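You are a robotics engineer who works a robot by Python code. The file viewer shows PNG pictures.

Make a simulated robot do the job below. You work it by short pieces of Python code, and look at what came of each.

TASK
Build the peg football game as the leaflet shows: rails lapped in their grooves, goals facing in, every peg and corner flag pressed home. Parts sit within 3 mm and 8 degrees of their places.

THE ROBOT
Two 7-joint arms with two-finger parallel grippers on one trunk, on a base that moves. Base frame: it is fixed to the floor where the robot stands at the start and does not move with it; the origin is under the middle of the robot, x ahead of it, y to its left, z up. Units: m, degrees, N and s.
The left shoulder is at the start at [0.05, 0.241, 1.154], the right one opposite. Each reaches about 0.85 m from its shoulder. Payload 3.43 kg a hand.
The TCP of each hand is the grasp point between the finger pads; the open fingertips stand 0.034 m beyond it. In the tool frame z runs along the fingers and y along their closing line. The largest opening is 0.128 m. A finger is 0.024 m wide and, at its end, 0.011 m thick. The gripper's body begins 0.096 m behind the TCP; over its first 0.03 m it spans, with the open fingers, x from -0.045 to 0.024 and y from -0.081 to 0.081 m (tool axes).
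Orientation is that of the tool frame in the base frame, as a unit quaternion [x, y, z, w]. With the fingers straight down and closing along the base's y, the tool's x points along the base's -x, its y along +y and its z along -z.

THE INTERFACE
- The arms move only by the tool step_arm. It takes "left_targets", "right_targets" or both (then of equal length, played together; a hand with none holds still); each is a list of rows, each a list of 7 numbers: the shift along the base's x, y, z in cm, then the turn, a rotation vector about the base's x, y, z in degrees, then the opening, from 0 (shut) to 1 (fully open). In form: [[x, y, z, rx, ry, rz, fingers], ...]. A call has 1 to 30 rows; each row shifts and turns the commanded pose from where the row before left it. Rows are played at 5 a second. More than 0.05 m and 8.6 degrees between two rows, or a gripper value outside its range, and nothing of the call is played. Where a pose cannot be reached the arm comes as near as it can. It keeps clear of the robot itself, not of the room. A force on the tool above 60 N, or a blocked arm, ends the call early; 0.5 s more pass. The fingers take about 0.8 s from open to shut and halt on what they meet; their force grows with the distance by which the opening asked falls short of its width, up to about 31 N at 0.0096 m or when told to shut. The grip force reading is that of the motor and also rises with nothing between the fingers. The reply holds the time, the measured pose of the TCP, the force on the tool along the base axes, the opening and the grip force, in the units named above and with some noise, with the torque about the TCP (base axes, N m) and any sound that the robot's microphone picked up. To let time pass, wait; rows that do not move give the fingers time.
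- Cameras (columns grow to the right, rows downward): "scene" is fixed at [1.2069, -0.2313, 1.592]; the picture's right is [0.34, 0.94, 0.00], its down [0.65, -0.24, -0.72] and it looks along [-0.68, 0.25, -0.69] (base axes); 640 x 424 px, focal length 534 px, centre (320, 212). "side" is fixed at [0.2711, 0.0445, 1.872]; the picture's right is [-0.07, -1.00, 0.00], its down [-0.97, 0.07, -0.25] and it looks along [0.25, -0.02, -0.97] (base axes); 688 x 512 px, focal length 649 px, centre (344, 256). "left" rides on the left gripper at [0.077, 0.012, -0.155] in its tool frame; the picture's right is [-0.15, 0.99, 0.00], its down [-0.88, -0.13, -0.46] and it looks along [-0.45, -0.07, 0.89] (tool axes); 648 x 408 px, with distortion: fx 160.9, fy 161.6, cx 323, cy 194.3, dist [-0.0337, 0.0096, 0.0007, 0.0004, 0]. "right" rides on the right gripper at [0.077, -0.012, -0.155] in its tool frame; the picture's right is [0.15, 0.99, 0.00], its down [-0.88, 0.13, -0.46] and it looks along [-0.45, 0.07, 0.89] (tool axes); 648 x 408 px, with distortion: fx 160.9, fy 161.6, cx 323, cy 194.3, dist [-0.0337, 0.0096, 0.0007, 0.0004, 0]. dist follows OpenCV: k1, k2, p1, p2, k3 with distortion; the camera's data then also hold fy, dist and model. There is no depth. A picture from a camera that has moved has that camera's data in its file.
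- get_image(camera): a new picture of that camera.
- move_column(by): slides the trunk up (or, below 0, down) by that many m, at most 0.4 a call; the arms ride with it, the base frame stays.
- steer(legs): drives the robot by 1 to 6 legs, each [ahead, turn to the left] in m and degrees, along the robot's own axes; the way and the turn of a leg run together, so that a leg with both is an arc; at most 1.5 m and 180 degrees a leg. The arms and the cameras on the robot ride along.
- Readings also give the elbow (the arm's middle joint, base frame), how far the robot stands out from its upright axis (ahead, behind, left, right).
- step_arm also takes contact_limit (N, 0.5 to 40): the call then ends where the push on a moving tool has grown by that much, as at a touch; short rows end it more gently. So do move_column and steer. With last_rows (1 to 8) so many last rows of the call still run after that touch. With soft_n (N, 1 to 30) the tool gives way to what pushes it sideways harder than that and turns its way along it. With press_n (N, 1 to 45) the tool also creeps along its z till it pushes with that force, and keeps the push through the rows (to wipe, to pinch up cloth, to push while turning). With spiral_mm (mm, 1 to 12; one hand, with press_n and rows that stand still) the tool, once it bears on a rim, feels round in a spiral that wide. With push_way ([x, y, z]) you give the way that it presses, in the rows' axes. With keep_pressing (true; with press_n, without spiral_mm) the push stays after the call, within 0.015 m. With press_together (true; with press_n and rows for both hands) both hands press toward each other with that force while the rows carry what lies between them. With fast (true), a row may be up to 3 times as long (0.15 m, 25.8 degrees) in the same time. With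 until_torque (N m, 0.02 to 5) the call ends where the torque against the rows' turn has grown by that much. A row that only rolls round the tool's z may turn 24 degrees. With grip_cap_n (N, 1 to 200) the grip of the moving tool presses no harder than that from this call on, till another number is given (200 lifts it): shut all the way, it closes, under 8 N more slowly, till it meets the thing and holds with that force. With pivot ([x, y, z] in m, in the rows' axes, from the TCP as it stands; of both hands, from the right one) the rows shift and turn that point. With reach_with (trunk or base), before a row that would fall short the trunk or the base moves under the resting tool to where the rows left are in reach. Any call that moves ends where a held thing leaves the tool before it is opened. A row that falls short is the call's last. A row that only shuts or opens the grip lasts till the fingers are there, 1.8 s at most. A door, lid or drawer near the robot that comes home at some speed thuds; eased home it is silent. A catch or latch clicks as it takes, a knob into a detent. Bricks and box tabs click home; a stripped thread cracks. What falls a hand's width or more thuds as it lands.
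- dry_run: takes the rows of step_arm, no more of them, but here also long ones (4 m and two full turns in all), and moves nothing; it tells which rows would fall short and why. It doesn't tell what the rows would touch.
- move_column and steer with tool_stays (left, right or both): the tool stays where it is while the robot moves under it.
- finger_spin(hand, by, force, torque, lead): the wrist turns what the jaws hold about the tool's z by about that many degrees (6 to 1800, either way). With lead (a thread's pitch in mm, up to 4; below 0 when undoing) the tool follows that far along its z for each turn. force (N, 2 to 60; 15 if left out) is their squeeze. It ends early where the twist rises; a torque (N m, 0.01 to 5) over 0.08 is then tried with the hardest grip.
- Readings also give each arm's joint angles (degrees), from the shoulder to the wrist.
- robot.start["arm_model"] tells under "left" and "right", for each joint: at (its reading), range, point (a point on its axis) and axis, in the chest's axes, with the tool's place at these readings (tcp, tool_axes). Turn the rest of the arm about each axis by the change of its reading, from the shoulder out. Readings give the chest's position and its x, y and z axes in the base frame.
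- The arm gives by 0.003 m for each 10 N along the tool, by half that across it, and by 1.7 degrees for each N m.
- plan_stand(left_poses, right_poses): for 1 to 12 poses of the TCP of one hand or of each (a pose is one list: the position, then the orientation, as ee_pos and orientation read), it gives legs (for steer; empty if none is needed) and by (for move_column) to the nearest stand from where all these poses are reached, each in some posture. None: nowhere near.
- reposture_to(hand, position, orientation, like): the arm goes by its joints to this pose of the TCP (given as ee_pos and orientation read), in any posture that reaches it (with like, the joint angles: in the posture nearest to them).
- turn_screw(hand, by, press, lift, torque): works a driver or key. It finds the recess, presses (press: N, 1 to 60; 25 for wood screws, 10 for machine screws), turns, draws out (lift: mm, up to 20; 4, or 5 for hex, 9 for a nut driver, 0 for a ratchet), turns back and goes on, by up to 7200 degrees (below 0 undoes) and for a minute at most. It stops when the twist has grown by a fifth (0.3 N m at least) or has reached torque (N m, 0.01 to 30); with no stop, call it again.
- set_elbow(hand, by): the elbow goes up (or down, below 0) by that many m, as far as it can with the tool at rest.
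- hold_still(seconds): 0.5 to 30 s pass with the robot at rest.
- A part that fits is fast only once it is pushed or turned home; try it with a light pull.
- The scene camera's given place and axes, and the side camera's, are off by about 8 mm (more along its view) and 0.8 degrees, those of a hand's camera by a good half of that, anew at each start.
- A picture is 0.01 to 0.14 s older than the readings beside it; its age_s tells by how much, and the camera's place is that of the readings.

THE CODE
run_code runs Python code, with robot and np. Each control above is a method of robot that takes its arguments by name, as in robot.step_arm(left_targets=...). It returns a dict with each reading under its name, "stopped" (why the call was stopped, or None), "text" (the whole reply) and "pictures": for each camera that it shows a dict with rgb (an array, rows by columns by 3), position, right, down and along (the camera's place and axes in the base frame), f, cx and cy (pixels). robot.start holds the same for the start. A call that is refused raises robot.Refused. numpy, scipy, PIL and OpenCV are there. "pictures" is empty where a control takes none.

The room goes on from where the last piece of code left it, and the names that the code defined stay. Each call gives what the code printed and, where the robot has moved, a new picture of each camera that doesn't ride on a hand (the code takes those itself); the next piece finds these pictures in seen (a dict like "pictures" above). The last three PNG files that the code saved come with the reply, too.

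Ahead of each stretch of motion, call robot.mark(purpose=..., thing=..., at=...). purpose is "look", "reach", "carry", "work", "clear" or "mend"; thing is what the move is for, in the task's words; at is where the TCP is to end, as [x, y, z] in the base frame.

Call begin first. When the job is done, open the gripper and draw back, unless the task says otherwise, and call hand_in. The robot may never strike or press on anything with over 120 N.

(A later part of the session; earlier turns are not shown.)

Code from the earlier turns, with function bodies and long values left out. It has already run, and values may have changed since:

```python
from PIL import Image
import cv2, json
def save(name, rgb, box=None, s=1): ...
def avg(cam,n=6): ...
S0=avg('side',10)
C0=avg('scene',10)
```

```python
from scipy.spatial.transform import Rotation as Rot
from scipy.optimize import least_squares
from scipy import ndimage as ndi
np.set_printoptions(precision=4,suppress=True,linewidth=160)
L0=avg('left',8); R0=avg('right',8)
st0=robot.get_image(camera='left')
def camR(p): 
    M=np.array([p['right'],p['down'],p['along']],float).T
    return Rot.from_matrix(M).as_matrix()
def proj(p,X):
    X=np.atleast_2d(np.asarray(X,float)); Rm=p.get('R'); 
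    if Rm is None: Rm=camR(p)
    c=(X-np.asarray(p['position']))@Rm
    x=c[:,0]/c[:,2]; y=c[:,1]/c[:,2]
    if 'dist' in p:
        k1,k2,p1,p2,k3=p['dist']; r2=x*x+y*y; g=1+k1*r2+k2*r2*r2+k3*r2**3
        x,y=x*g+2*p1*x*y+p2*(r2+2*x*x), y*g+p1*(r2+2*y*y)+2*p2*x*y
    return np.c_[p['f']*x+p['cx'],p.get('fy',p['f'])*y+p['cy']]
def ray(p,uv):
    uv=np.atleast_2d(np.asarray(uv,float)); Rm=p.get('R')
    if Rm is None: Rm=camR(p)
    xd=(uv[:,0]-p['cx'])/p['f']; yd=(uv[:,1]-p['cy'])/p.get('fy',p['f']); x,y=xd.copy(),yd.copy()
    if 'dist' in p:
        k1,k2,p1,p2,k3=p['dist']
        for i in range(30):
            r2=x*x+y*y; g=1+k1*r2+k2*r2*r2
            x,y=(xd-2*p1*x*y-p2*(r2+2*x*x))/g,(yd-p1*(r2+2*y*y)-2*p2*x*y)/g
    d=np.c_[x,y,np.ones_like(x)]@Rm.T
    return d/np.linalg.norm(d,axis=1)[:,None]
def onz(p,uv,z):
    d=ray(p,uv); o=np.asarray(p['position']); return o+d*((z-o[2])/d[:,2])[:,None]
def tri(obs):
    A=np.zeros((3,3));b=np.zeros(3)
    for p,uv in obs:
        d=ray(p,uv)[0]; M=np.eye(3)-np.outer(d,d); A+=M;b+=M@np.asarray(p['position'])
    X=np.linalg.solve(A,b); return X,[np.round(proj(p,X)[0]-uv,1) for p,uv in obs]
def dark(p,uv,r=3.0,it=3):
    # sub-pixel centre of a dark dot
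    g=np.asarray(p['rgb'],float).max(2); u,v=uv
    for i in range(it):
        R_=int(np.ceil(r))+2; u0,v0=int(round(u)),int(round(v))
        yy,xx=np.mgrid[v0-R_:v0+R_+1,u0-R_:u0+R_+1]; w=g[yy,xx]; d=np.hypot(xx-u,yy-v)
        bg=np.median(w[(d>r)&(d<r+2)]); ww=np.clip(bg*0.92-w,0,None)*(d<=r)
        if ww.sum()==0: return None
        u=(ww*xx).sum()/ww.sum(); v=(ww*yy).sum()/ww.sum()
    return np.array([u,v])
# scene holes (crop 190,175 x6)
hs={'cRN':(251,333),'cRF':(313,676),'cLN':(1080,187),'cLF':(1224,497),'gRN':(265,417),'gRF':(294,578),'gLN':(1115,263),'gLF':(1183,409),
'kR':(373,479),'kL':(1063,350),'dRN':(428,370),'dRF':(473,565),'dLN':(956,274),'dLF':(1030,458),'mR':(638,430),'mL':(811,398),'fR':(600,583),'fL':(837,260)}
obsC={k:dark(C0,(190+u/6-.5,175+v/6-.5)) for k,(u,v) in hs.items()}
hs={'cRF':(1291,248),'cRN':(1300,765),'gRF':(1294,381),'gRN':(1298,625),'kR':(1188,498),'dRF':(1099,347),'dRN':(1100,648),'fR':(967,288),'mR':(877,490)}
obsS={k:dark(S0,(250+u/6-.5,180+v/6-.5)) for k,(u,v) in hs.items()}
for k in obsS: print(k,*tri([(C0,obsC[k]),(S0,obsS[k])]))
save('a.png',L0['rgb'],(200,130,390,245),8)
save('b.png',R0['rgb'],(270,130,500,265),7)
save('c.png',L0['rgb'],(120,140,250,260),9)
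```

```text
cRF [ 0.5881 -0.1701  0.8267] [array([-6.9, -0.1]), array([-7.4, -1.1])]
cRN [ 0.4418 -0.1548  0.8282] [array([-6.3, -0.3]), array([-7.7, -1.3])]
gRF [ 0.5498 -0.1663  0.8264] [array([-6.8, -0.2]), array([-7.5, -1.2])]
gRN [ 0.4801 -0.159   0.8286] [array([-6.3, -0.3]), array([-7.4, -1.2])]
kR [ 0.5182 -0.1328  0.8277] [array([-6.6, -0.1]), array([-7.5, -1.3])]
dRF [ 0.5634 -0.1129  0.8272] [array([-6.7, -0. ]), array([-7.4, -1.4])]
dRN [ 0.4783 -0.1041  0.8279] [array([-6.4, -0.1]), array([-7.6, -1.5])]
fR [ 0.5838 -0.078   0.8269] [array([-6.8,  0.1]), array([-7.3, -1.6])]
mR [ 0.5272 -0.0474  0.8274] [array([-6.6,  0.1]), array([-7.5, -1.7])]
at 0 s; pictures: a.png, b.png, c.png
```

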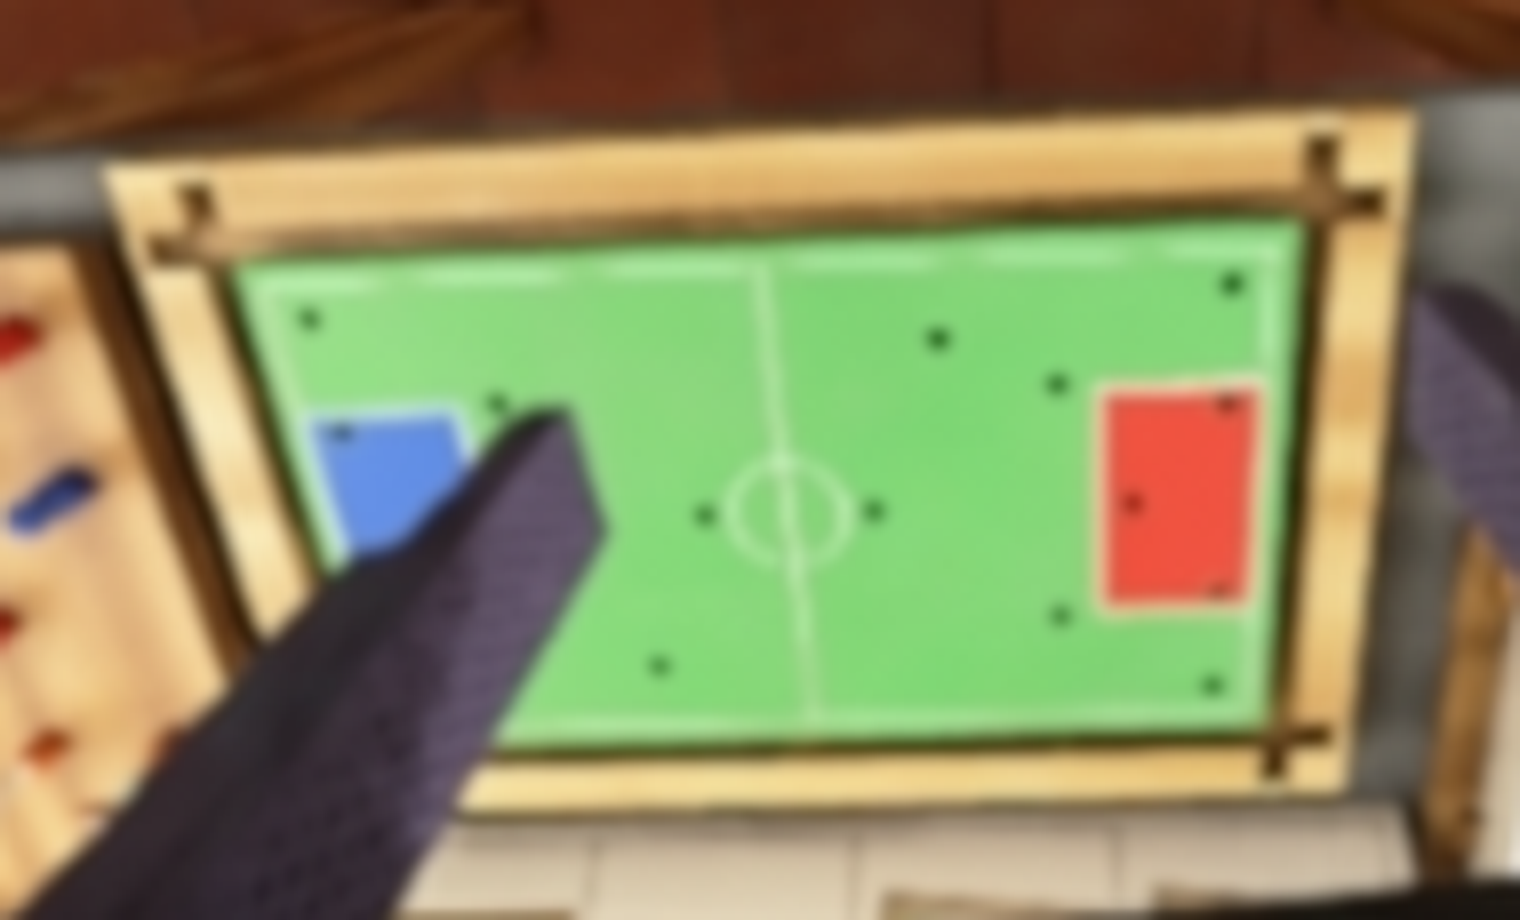

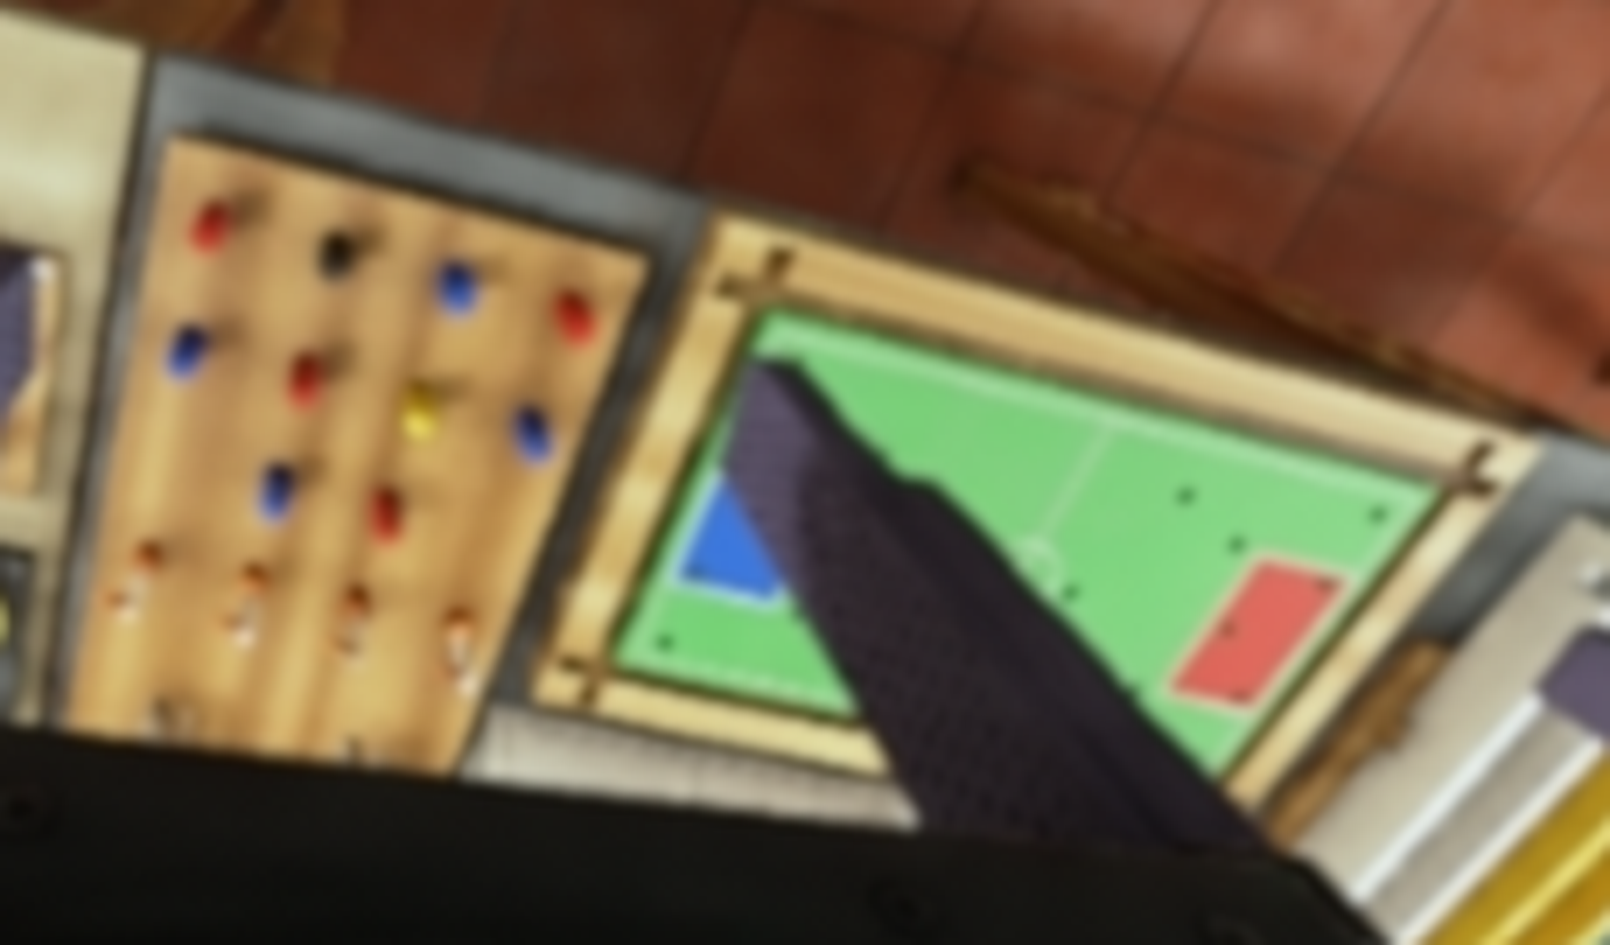

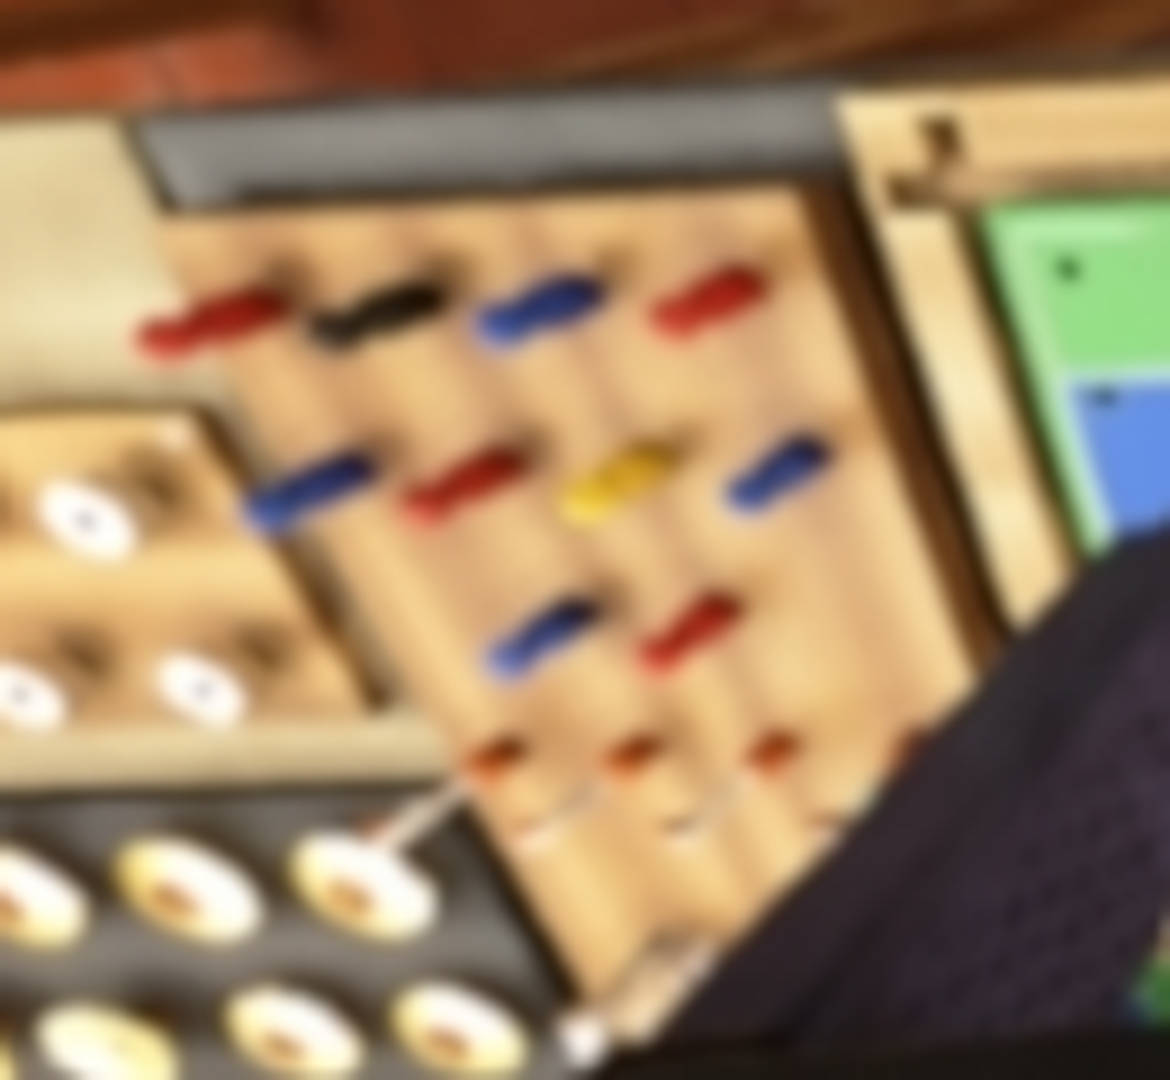

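```python
from PIL import ImageDraw
def pose(st,h): return np.array(st[h+'_ee_pos'],float),Rot.from_quat(st[h+'_orientation']).as_matrix()
def tipcorners(st,h):
    p,Rm=pose(st,h); o=st[h+'_opening']/2; out={}
    for sy in(1,-1):
        for sx in (1,-1):
            for nm,t in(('i',0),('o',0.011)):
                out[(sy,sx,nm)]=p+Rm@np.array([sx*0.012,sy*(o+t),0.034])
    return out
def view(name,p,box,s,pts=None,lines=None,col=(255,0,255),gamma=1,ret=False):
    a=np.asarray(p['rgb'],float)
    if gamma!=1: a=255*(a/255)**gamma
    im=Image.fromarray(np.clip(a,0,255).astype(np.uint8)).crop(box); im=im.resize((im.width*s,im.height*s),Image.BICUBIC); d=ImageDraw.Draw(im)
    T=lambda X:(proj(p,X)-np.array(box[:2])+.5)*s
    if pts is not None and len(pts):
        for u,v in T(pts): d.ellipse([u-2,v-2,u+2,v+2],fill=col)
    if lines is not None:
        for l in lines: d.line([tuple(q) for q in T(l)],fill=col,width=1)
    if ret: return im
    im.save(name)
def sheet(name,ims):
    W=sum(i.width for i in ims)+6*len(ims);H=max(i.height for i in ims); o=Image.new('RGB',(W,H)); x=0
    for i in ims: o.paste(i,(x,0)); x+=i.width+6
    o.save(name)
tips=np.array(list(tipcorners(st0,'left').values())+list(tipcorners(st0,'right').values()))
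view('a.png',C0,(10,60,160,160),10,tips,gamma=.7)
view('b.png',C0,(270,55,400,150),11,tips,gamma=.7)
sheet('c.png',[view('',S0,(255,285,300,335),10,tips,gamma=.7,ret=1),view('',S0,(365,275,410,325),10,tips,gamma=.7,ret=1),view('',S0,(580,285,640,345),10,tips,gamma=.7,ret=1)])
```

```text
Traceback (most recent call last):
  File "code6", line 26, in <module>
    tips=np.array(list(tipcorners(st0,'left').values())+list(tipcorners(st0,'right').values()))
                       ~~~~~~~~~~^^^^^^^^^^^^
  File "code6", line 5, in tipcorners
    p,Rm=pose(st,h); o=st[h+'_opening']/2; out={}
         ~~~~^^^^^^
  File "code6", line 3, in pose
    def pose(st,h): return np.array(st[h+'_ee_pos'],float),Rot.from_quat(st[h+'_orientation']).as_matrix()
                                    ~~^^^^^^^^^^^^^
KeyError: 'left_ee_pos'
at 0 s; pictures: none, as the robot has not moved
```

```python
print(st0.keys(), st0['text'])
st0=robot.start
tips=np.array(list(tipcorners(st0,'left').values())+list(tipcorners(st0,'right').values()))
view('a.png',C0,(10,60,160,160),10,tips,gamma=.7)
view('b.png',C0,(270,55,400,150),11,tips,gamma=.7)
sheet('c.png',[view('',S0,(255,285,300,335),10,tips,gamma=.7,ret=1),view('',S0,(365,275,410,325),10,tips,gamma=.7,ret=1),view('',S0,(580,285,640,345),10,tips,gamma=.7,ret=1)])
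```

```text
dict_keys(['stopped', 'text', 'taken', 'pictures']) taken
at 0 s; pictures: a.png, b.png, c.png
```

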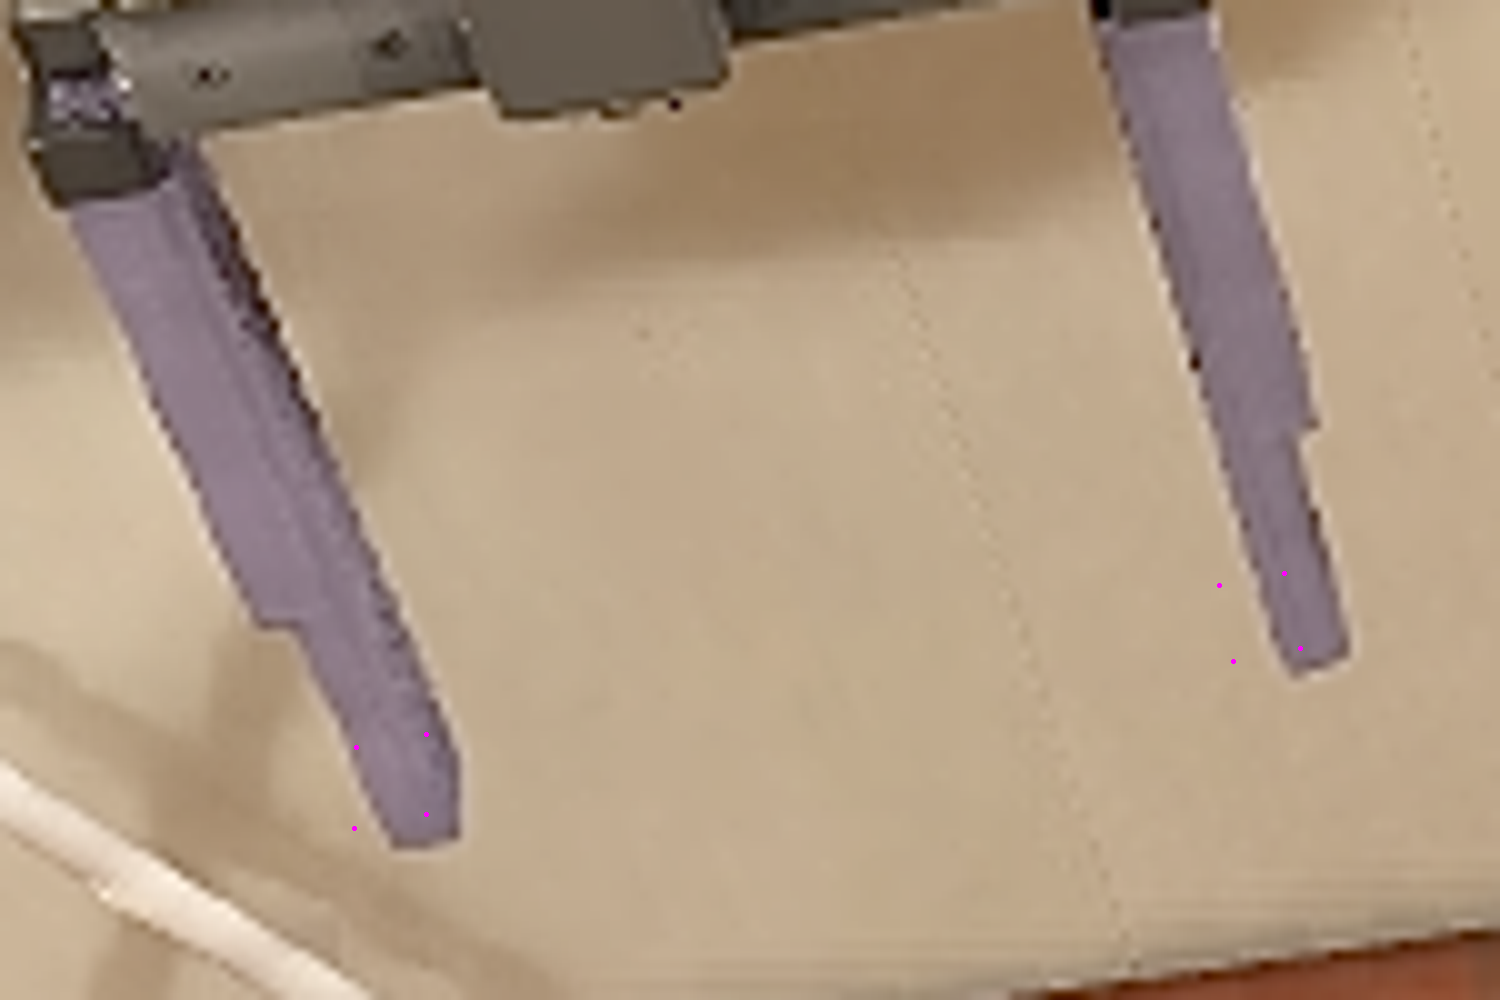

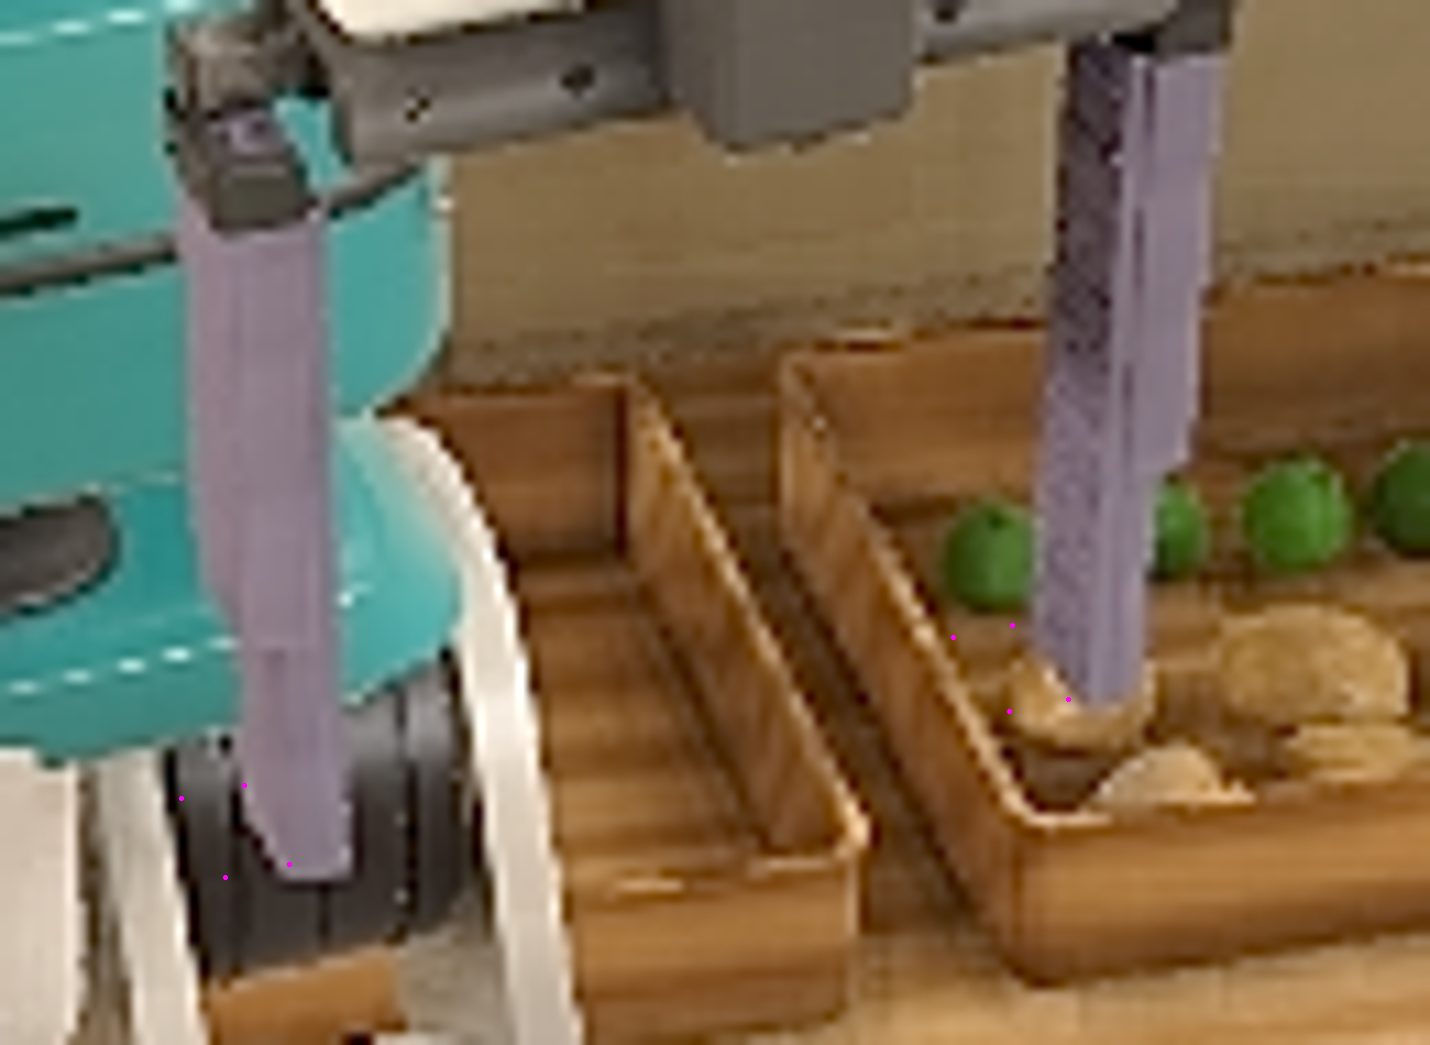

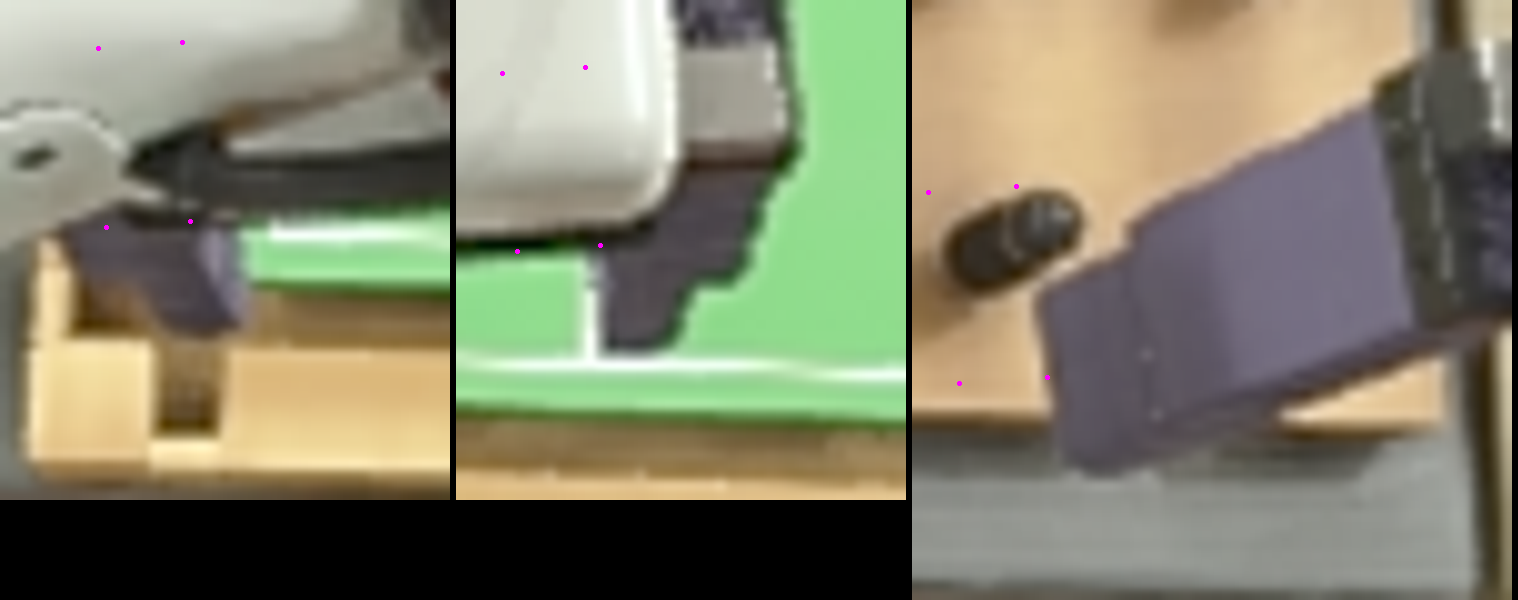

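```python
sheet('a.png',[view('',L0,(245,170,290,215),16,tips,gamma=.7,ret=1),view('',L0,(365,155,410,200),16,tips,gamma=.7,ret=1)])
sheet('b.png',[view('',R0,(245,155,290,200),16,tips,gamma=.7,ret=1),view('',R0,(362,170,407,215),16,tips,gamma=.7,ret=1)])
view('c.png',R0,(480,205,600,260),12,tips,gamma=.7)
```

```text
at 0 s; pictures: a.png, b.png, c.png
```

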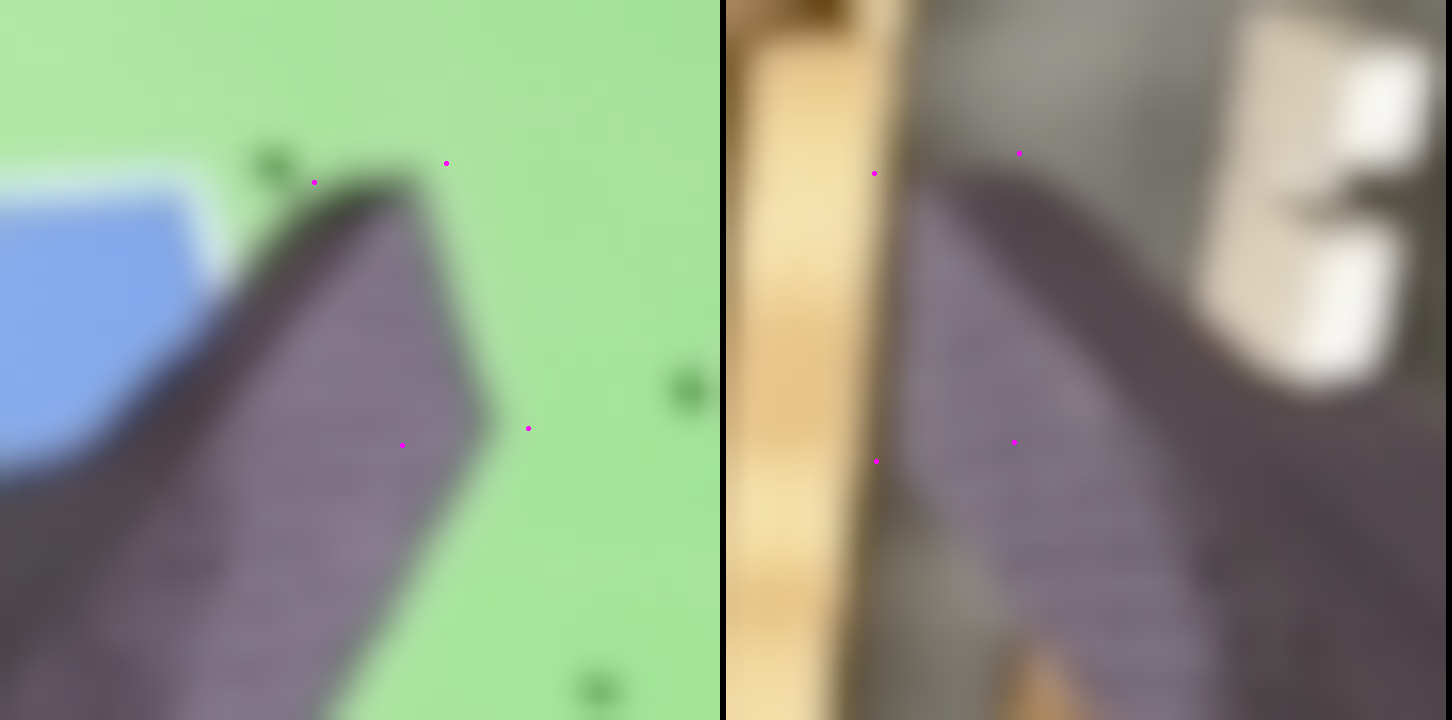

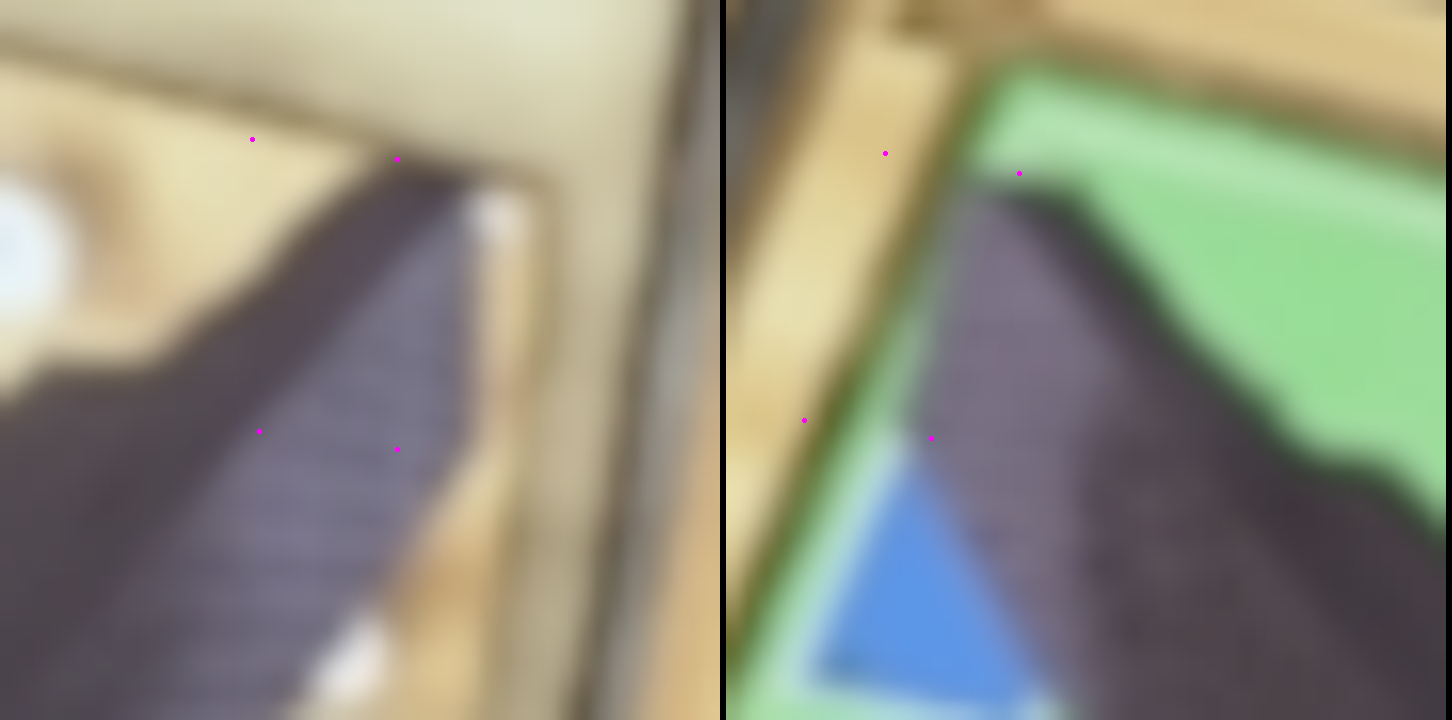

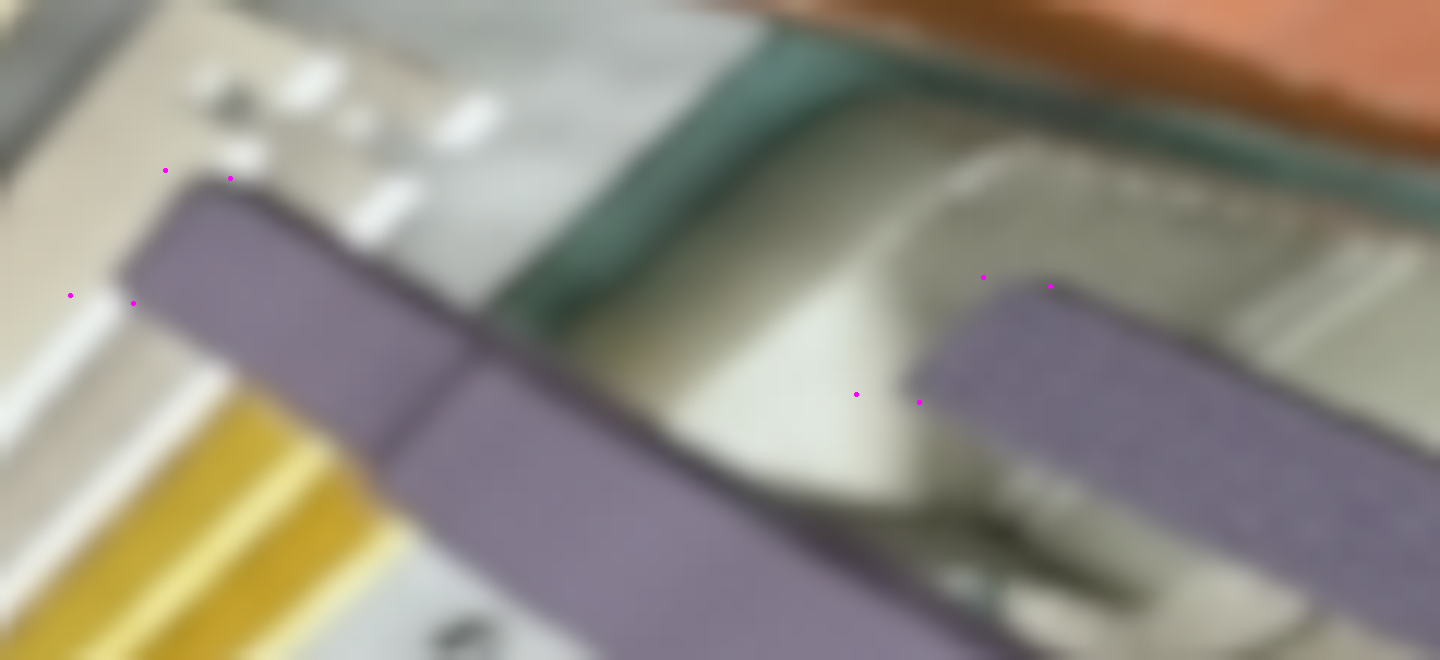

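```python
def cp(box,s,u,v): return np.array([box[0]+u/s-.5,box[1]+v/s-.5])
OBS=[] # (camname, pic, pointspec, uv, sigma)
tl=tipcorners(st0,'left'); tr=tipcorners(st0,'right')
def add(cam,p,pt,uv,sg): 
    if uv is not None: OBS.append((cam,p,pt,np.array(uv,float),sg))
for k,uv in obsC.items(): add('scene',C0,k,uv,.15)
for k,uv in obsS.items(): add('side',S0,k,uv,.15)
hs={'cRN':(309,319),'gRN':(342,433),'dRN':(498,403),'mR':(706,515),'mL':(875,511),'fR':(659,665),'fL':(938,339),'dLN':(1058,384),'dLF':(1061,615),'kL':(1132,503),'cLN':(1232,284),'cLF':(1213,685)}
for k,(u,v) in hs.items():
    q=cp((200,130),8,u,v); w=dark(L0,q,2.2) if k[0] not in 'g' else q
    add('left',L0,k,w,.2 if k[0] not in 'g' else .5)
hs={'fL':(1186,495),'dLN':(1237,545),'cLN':(1378,514),'kL':(1229,629),'cRF':(665,642),'mL':(1071,592)}
for k,(u,v) in hs.items(): add('right',R0,k,cp((270,130),7,u,v),.3)
for key,uv in {(-1,-1,'o'):(392,850),(-1,-1,'i'):(460,838),(-1,1,'i'):(460,760),(1,-1,'i'):(1296,678),(1,-1,'o'):(1352,657)}.items(): add('scene',C0,tr[key],cp((10,60),10,*uv),.7)
for key,uv in {(-1,-1,'o'):(287,882),(-1,-1,'i'):(350,872),(1,-1,'i'):(1085,712),(1,-1,'o'):(1142,700),(1,1,'i'):(1030,637)}.items(): add('scene',C0,tl[key],cp((270,55),11,*uv),.7)
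add('side',S0,tl[(1,1,'o')],cp((255,285),10,162,337),.7);add('side',S0,tl[(1,1,'i')],cp((255,285),10,243,332),.7)
add('side',S0,tl[(-1,1,'i')],cp((365,275),10,147,355),.7);add('side',S0,tl[(-1,1,'o')],cp((365,275),10,224,350),.7)
add('side',S0,tr[(1,1,'o')],cp((580,285),10,154,472),.7);add('side',S0,tr[(1,-1,'o')],cp((580,285),10,124,290),.7)
FT=[]
def addtip(h,p,st,pts):
    t=tipcorners(st,h)
    for (sy,sx),uv in pts.items(): FT.append((h,p,pose(st,h),st[h+'_opening'],sy,sx,uv))
addtip('left',L0,st0,{(-1,1):cp((245,170),16,415,170),(-1,-1):cp((245,170),16,500,425),(1,1):cp((365,155),16,178,178),(1,-1):cp((365,155),16,178,470)})
addtip('right',R0,st0,{(-1,1):cp((245,155),16,478,178),(-1,-1):cp((245,155),16,478,460),(1,1):cp((362,170),16,243,175),(1,-1):cp((362,170),16,172,430)})
# peg heads
heads={'r1':((657,97),(218,1203),(578,322)),'b1':((500,127),(405,1206),(457,291)),'k':((341,153),(589,1216),(335,259)),'r2':((178,180),None,(206,232)),
'b2':((663,218),(211,1005),(535,445)),'y':((503,247),(396,1011),(419,422)),'r3':((338,278),(576,1017),(303,387)),'b3':((170,308),(761,1023),(182,362)),
'r4':((508,380),(382,823),(386,526)),'b4':((337,413),(563,828),(275,503))}
for k,(c,s,r_) in heads.items():
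    add('scene',C0,'H'+k,cp((70,215),6,*c),.4)
    if s: add('side',S0,'H'+k,cp((495,105),6,*s),.4)
    add('right',R0,'H'+k,cp((270,130),7,*r_),.6)
for k,(c,s) in {'F1':((674,440),(215,607)),'F2':((497,475),(397,611)),'F3':((316,512),(579,617)),'F4':((128,548),(763,622))}.items():
    add('scene',C0,k,cp((70,215),6,*c),.5); add('side',S0,k,cp((495,105),6,*s),.5)
PAR=dict(bx=.52,by=0,bz=.83,byaw=-.1,a=.073,b=.146,g=.035,h=.146,k=.116,d1=.043,d2=.092,m=.03,f1=.055,f2=.055,tw=0.,tz=0.,to=0.)
for c in('scene','side','left','right'):
    for i in range(6): PAR[c+str(i)]=0.
FREE={}
def holeuv(k,P):
    sv=1 if k[1]=='L' else -1; su={'N':-1,'F':1}.get(k[2:],0)
    return {'c':(su*P['a'],sv*P['b']),'g':(su*P['g'],sv*P['h']),'k':(0,sv*P['k']),'d':(su*P['d1'],sv*P['d2']),'m':(0,sv*P['m']),'f':(-sv*P['f1'],sv*P['f2'])}[k[0]]
def B(u,v,w=0,P=None):
    P=P or PAR; c,s=np.cos(P['byaw']),np.sin(P['byaw']); return np.array([P['bx']+c*u-s*v,P['by']+s*u+c*v,P['bz']+w])
def hole(k,P=None): return B(*holeuv(k,P or PAR),0,P)
def fix(cam,p,P=None):
    P=P or PAR; q=dict(p); Rm=camR(p); d=np.array([P[cam+str(i)] for i in range(6)])
    q['position']=np.asarray(p['position'])+Rm@d[:3]; q['R']=Rm@Rot.from_rotvec(d[3:]).as_matrix(); return q
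def solve(verbose=True):
    for o in OBS:
        if isinstance(o[2],str) and o[2] not in obsC and o[2]+'x' not in PAR:
            X,_=tri([(fix(q[0],q[1]),q[3]) for q in OBS if isinstance(q[2],str) and q[2]==o[2]])
            for a,x in zip('xyz',X): PAR[o[2]+a]=x
    keys=list(PAR)
    def res(x,det=False):
        P=dict(zip(keys,x)); out=[]; cache={}; D=[]
        def fx(c,p):
            if id(p) not in cache: cache[id(p)]=fix(c,p,P)
            return cache[id(p)]
        for c,p,pt,uv,sg in OBS:
            X=(hole(pt,P) if pt in obsC else np.array([P[pt+a] for a in 'xyz'])) if isinstance(pt,str) else pt
            e=proj(fx(c,p),X)[0]-uv; out+=list(e/sg); D.append((c,id(p),pt if isinstance(pt,str) else 'tip',e))
        for h,p,(pp,Rm),o,sy,sx,uv in FT:
            X=pp+Rm@np.array([sx*(.012+P['tw']),sy*(o/2+P['to']),.034+P['tz']]); e=proj(fx(h,p),X)[0]-uv; out+=list(e/.4); D.append((h,id(p),'own',e))
        out+=[P['tw']/.0007,P['to']/.001,P['tz']/.001]
        for c,sp,sr in(('scene',.007,.7),('side',.007,.7),('left',.004,.45),('right',.004,.45)):
            out+=[P[c+'0']/sp,P[c+'1']/sp,P[c+'2']/sp/1.5]+[P[c+str(i)]/np.radians(sr) for i in(3,4,5)]
        hz=[P[k] for k in keys if k[0]=='H' and k[-1]=='z']; out+=list((np.array(hz)-np.mean(hz))/.0003)
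        hz=[P[k] for k in keys if k[0]=='F' and k[-1]=='z']; out+=list((np.array(hz)-np.mean(hz))/.0003)
        return D if det else np.array(out)
    s=least_squares(res,[PAR[k] for k in keys],x_scale=.01,loss='soft_l1',f_scale=2); PAR.update(dict(zip(keys,s.x)))
    sd=dict(zip(keys,np.sqrt(np.diag(np.linalg.pinv(s.jac.T@s.jac)))))
    if verbose:
        print('cost',s.cost,len(s.fun))
        print({k:(round(PAR[k],4),round(sd[k],4)) for k in keys[:17]})
        for c in('scene','side','left','right'): print(c,np.array([PAR[c+str(i)] for i in range(3)])*1e3,np.degrees([PAR[c+str(i)] for i in(3,4,5)]))
        for c,i,n,e in res(s.x,True):
            if np.abs(e).max()>.7: print('  ',c,n,e.round(1))
    return sd
np.set_printoptions(legacy='1.25')
sd=solve()
for k in PAR:
    if k[0] in 'HF' and k[-1]=='x': print(k[:-1],np.array([PAR[k[:-1]+a] for a in 'xyz']))
```

```text
cost 52.12857919591989 253
{'bx': (0.5386, 0.0007), 'by': (-0.0211, 0.0005), 'bz': (0.8409, 0.0009), 'byaw': (-0.1079, 0.0017), 'a': (0.0722, 0.0002), 'b': (0.1416, 0.0003), 'g': (0.0346, 0.0002), 'h': (0.1416, 0.0003), 'k': (0.1124, 0.0003), 'd1': (0.0419, 0.0001), 'd2': (0.0884, 0.0002), 'm': (0.0281, 0.0002), 'f1': (0.0582, 0.0002), 'f2': (0.0523, 0.0002), 'tw': (-0.0003, 0.0002), 'tz': (-0.0005, 0.001), 'to': (0.0009, 0.0004)}
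scene [-11.5589  -7.9654   9.8101] [-0.35   -0.0408  0.2974]
side [-4.5524 -6.5252  8.3018] [ 0.4407 -0.2854  0.4425]
left [2.4647 0.1139 3.5978] [ 0.1794 -0.6066 -0.1738]
right [-6.2902 -1.8372 -1.7136] [-0.313  -0.084  -0.1636]
   left dRN [-0.8 -1.1]
   scene tip [-1.6 -0.2]
   scene tip [ 0.8 -0.3]
   side tip [0.9 0.2]
   side tip [1.2 0. ]
   side tip [-1.1 -0.1]
   side tip [-0.3 -0.7]
   right Hr1 [0.6 0.8]
   right Hb1 [0.3 1. ]
Hr1 [ 0.4425 -0.2499  0.8651]
Hb1 [ 0.438 -0.298  0.865]
Hk [ 0.4318 -0.3453  0.865 ]
Hr2 [ 0.4265 -0.3936  0.8651]
Hb2 [ 0.4949 -0.2562  0.8651]
Hy [ 0.4897 -0.3039  0.8652]
Hr3 [ 0.4844 -0.3512  0.8651]
Hb3 [ 0.4791 -0.3991  0.8651]
Hr4 [ 0.5412 -0.309   0.865 ]
Hb4 [ 0.5361 -0.3567  0.865 ]
F1 [ 0.598  -0.2668  0.8863]
F2 [ 0.5931 -0.3144  0.8863]
F3 [ 0.588  -0.3621  0.8862]
F4 [ 0.5827 -0.4105  0.8862]
at 0 s; pictures: none, as the robot has not moved
```

```python
def ortho(p,o,ex,ey,xr,yr,s=8,grid=10,gamma=1,lines=None):
    # plane picture: o + x*ex + y*ey (mm), x to the right, y upward
    xs=np.arange(xr[0],xr[1],1/s)+.5/s; ys=np.arange(yr[1],yr[0],-1/s)-.5/s
    X,Y=np.meshgrid(xs,ys); W=np.asarray(o)+1e-3*(X.reshape(-1,1)*ex+Y.reshape(-1,1)*ey)
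    uv=proj(p,W).astype(np.float32).reshape(*X.shape,2)
    a=cv2.remap(np.asarray(p['rgb'],np.float32),uv[...,0],uv[...,1],cv2.INTER_CUBIC); a=np.clip(a,0,255)
    if grid is None: return a,xs,ys
    im=Image.fromarray((255*(a/255)**gamma).astype(np.uint8)); d=ImageDraw.Draw(im,'RGBA')
    for x in range(int(np.ceil(xr[0]/grid))*grid,int(xr[1])+1,grid):
        d.line([((x-xr[0])*s,0),((x-xr[0])*s,im.height)],fill=(0,255,255,70)); d.text(((x-xr[0])*s+2,0),str(x),fill=(255,0,255,255))
    for y in range(int(np.ceil(yr[0]/grid))*grid,int(yr[1])+1,grid):
        d.line([(0,(yr[1]-y)*s),(im.width,(yr[1]-y)*s)],fill=(0,255,255,70)); d.text((0,(yr[1]-y)*s+1),str(y),fill=(255,0,255,255))
    if lines:
        for l in lines: d.line([((x-xr[0])*s,(yr[1]-y)*s) for x,y in l],fill=(255,0,255,255))
    return im
def axes():
    return B(1,0)-B(0,0),B(0,1)-B(0,0),np.array([0,0,1.])
def toB(X):
    U,V,Z=axes(); d=np.asarray(X)-B(0,0); return np.array([d@U,d@V,d@Z])*1e3
U,V,Z=axes()
S=fix('side',S0);C=fix('scene',C0);Lc=fix('left',L0);Rc=fix('right',R0)
ortho(S,B(0,0),-V,U,(-205,205),(-135,135),s=4).save('a.png')
ortho(C,B(0,0),-V,U,(-205,205),(-135,135),s=4).save('b.png')
# rails: corner points
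def T2(c,s): 
    X,e=tri([(C,cp((400,165),7,*c)),(S,cp((115,85),6,*s))]); return toB(X).round(1),e
print('W1 far end top', T2((742,1165),(720,62)))
print('W2 far end top', T2((935,1115),(551,59)))
print('W1 far notch inner', T2((691,1078),(709,145)))
print('W2 far notch inner', T2((874,1036),(542,143)))
print('Y1 far top', T2((962,843),(360,279)), 'near',T2((541,229),(274,1075)))
print('Y2 far top', T2((1141,805),(187,275)), 'near',T2((697,203),(95,1068)))
print('Y1 near bottom (-y side)',T2((508,318),(330,1103)))
print('Y2 near bottom (-y side)',T2((656,282),(155,1098)))
```

```text
W1 far end top (array([280.1, 252.4,  23.4]), [array([-0.3,  0. ]), array([-0.2, -0.1])])
W2 far end top (array([279.3, 300.7,  24.5]), [array([-0.5,  0.1]), array([-0.4, -0.2])])
W1 far notch inner (array([254.8, 253.7,  21.6]), [array([-0.1,  0. ]), array([-0.1, -0. ])])
W2 far notch inner (array([254.3, 301.2,  21.1]), [array([ 0., -0.]), array([0., 0.])])
Y1 far top (array([209.9, 348.6,  23.7]), [array([-0.3,  0.1]), array([-0.3, -0.1])]) near (array([-20.5, 349.2,  22.3]), [array([-0.1,  0. ]), array([-0.2, -0.1])])
Y2 far top (array([209.9, 397.5,  23.5]), [array([-0.3,  0.1]), array([-0.3, -0.2])]) near (array([-19.7, 397.6,  22.1]), [array([-0.3,  0.1]), array([-0.4, -0.2])])
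Y1 near bottom (-y side) (array([-19.4, 344.3, -11.3]), [array([-0.6,  0.1]), array([-0.8, -0.3])])
Y2 near bottom (-y side) (array([-20. , 391.5,  -8.4]), [array([-0.6,  0.1]), array([-0.7, -0.3])])
at 0 s; pictures: a.png, b.png
```

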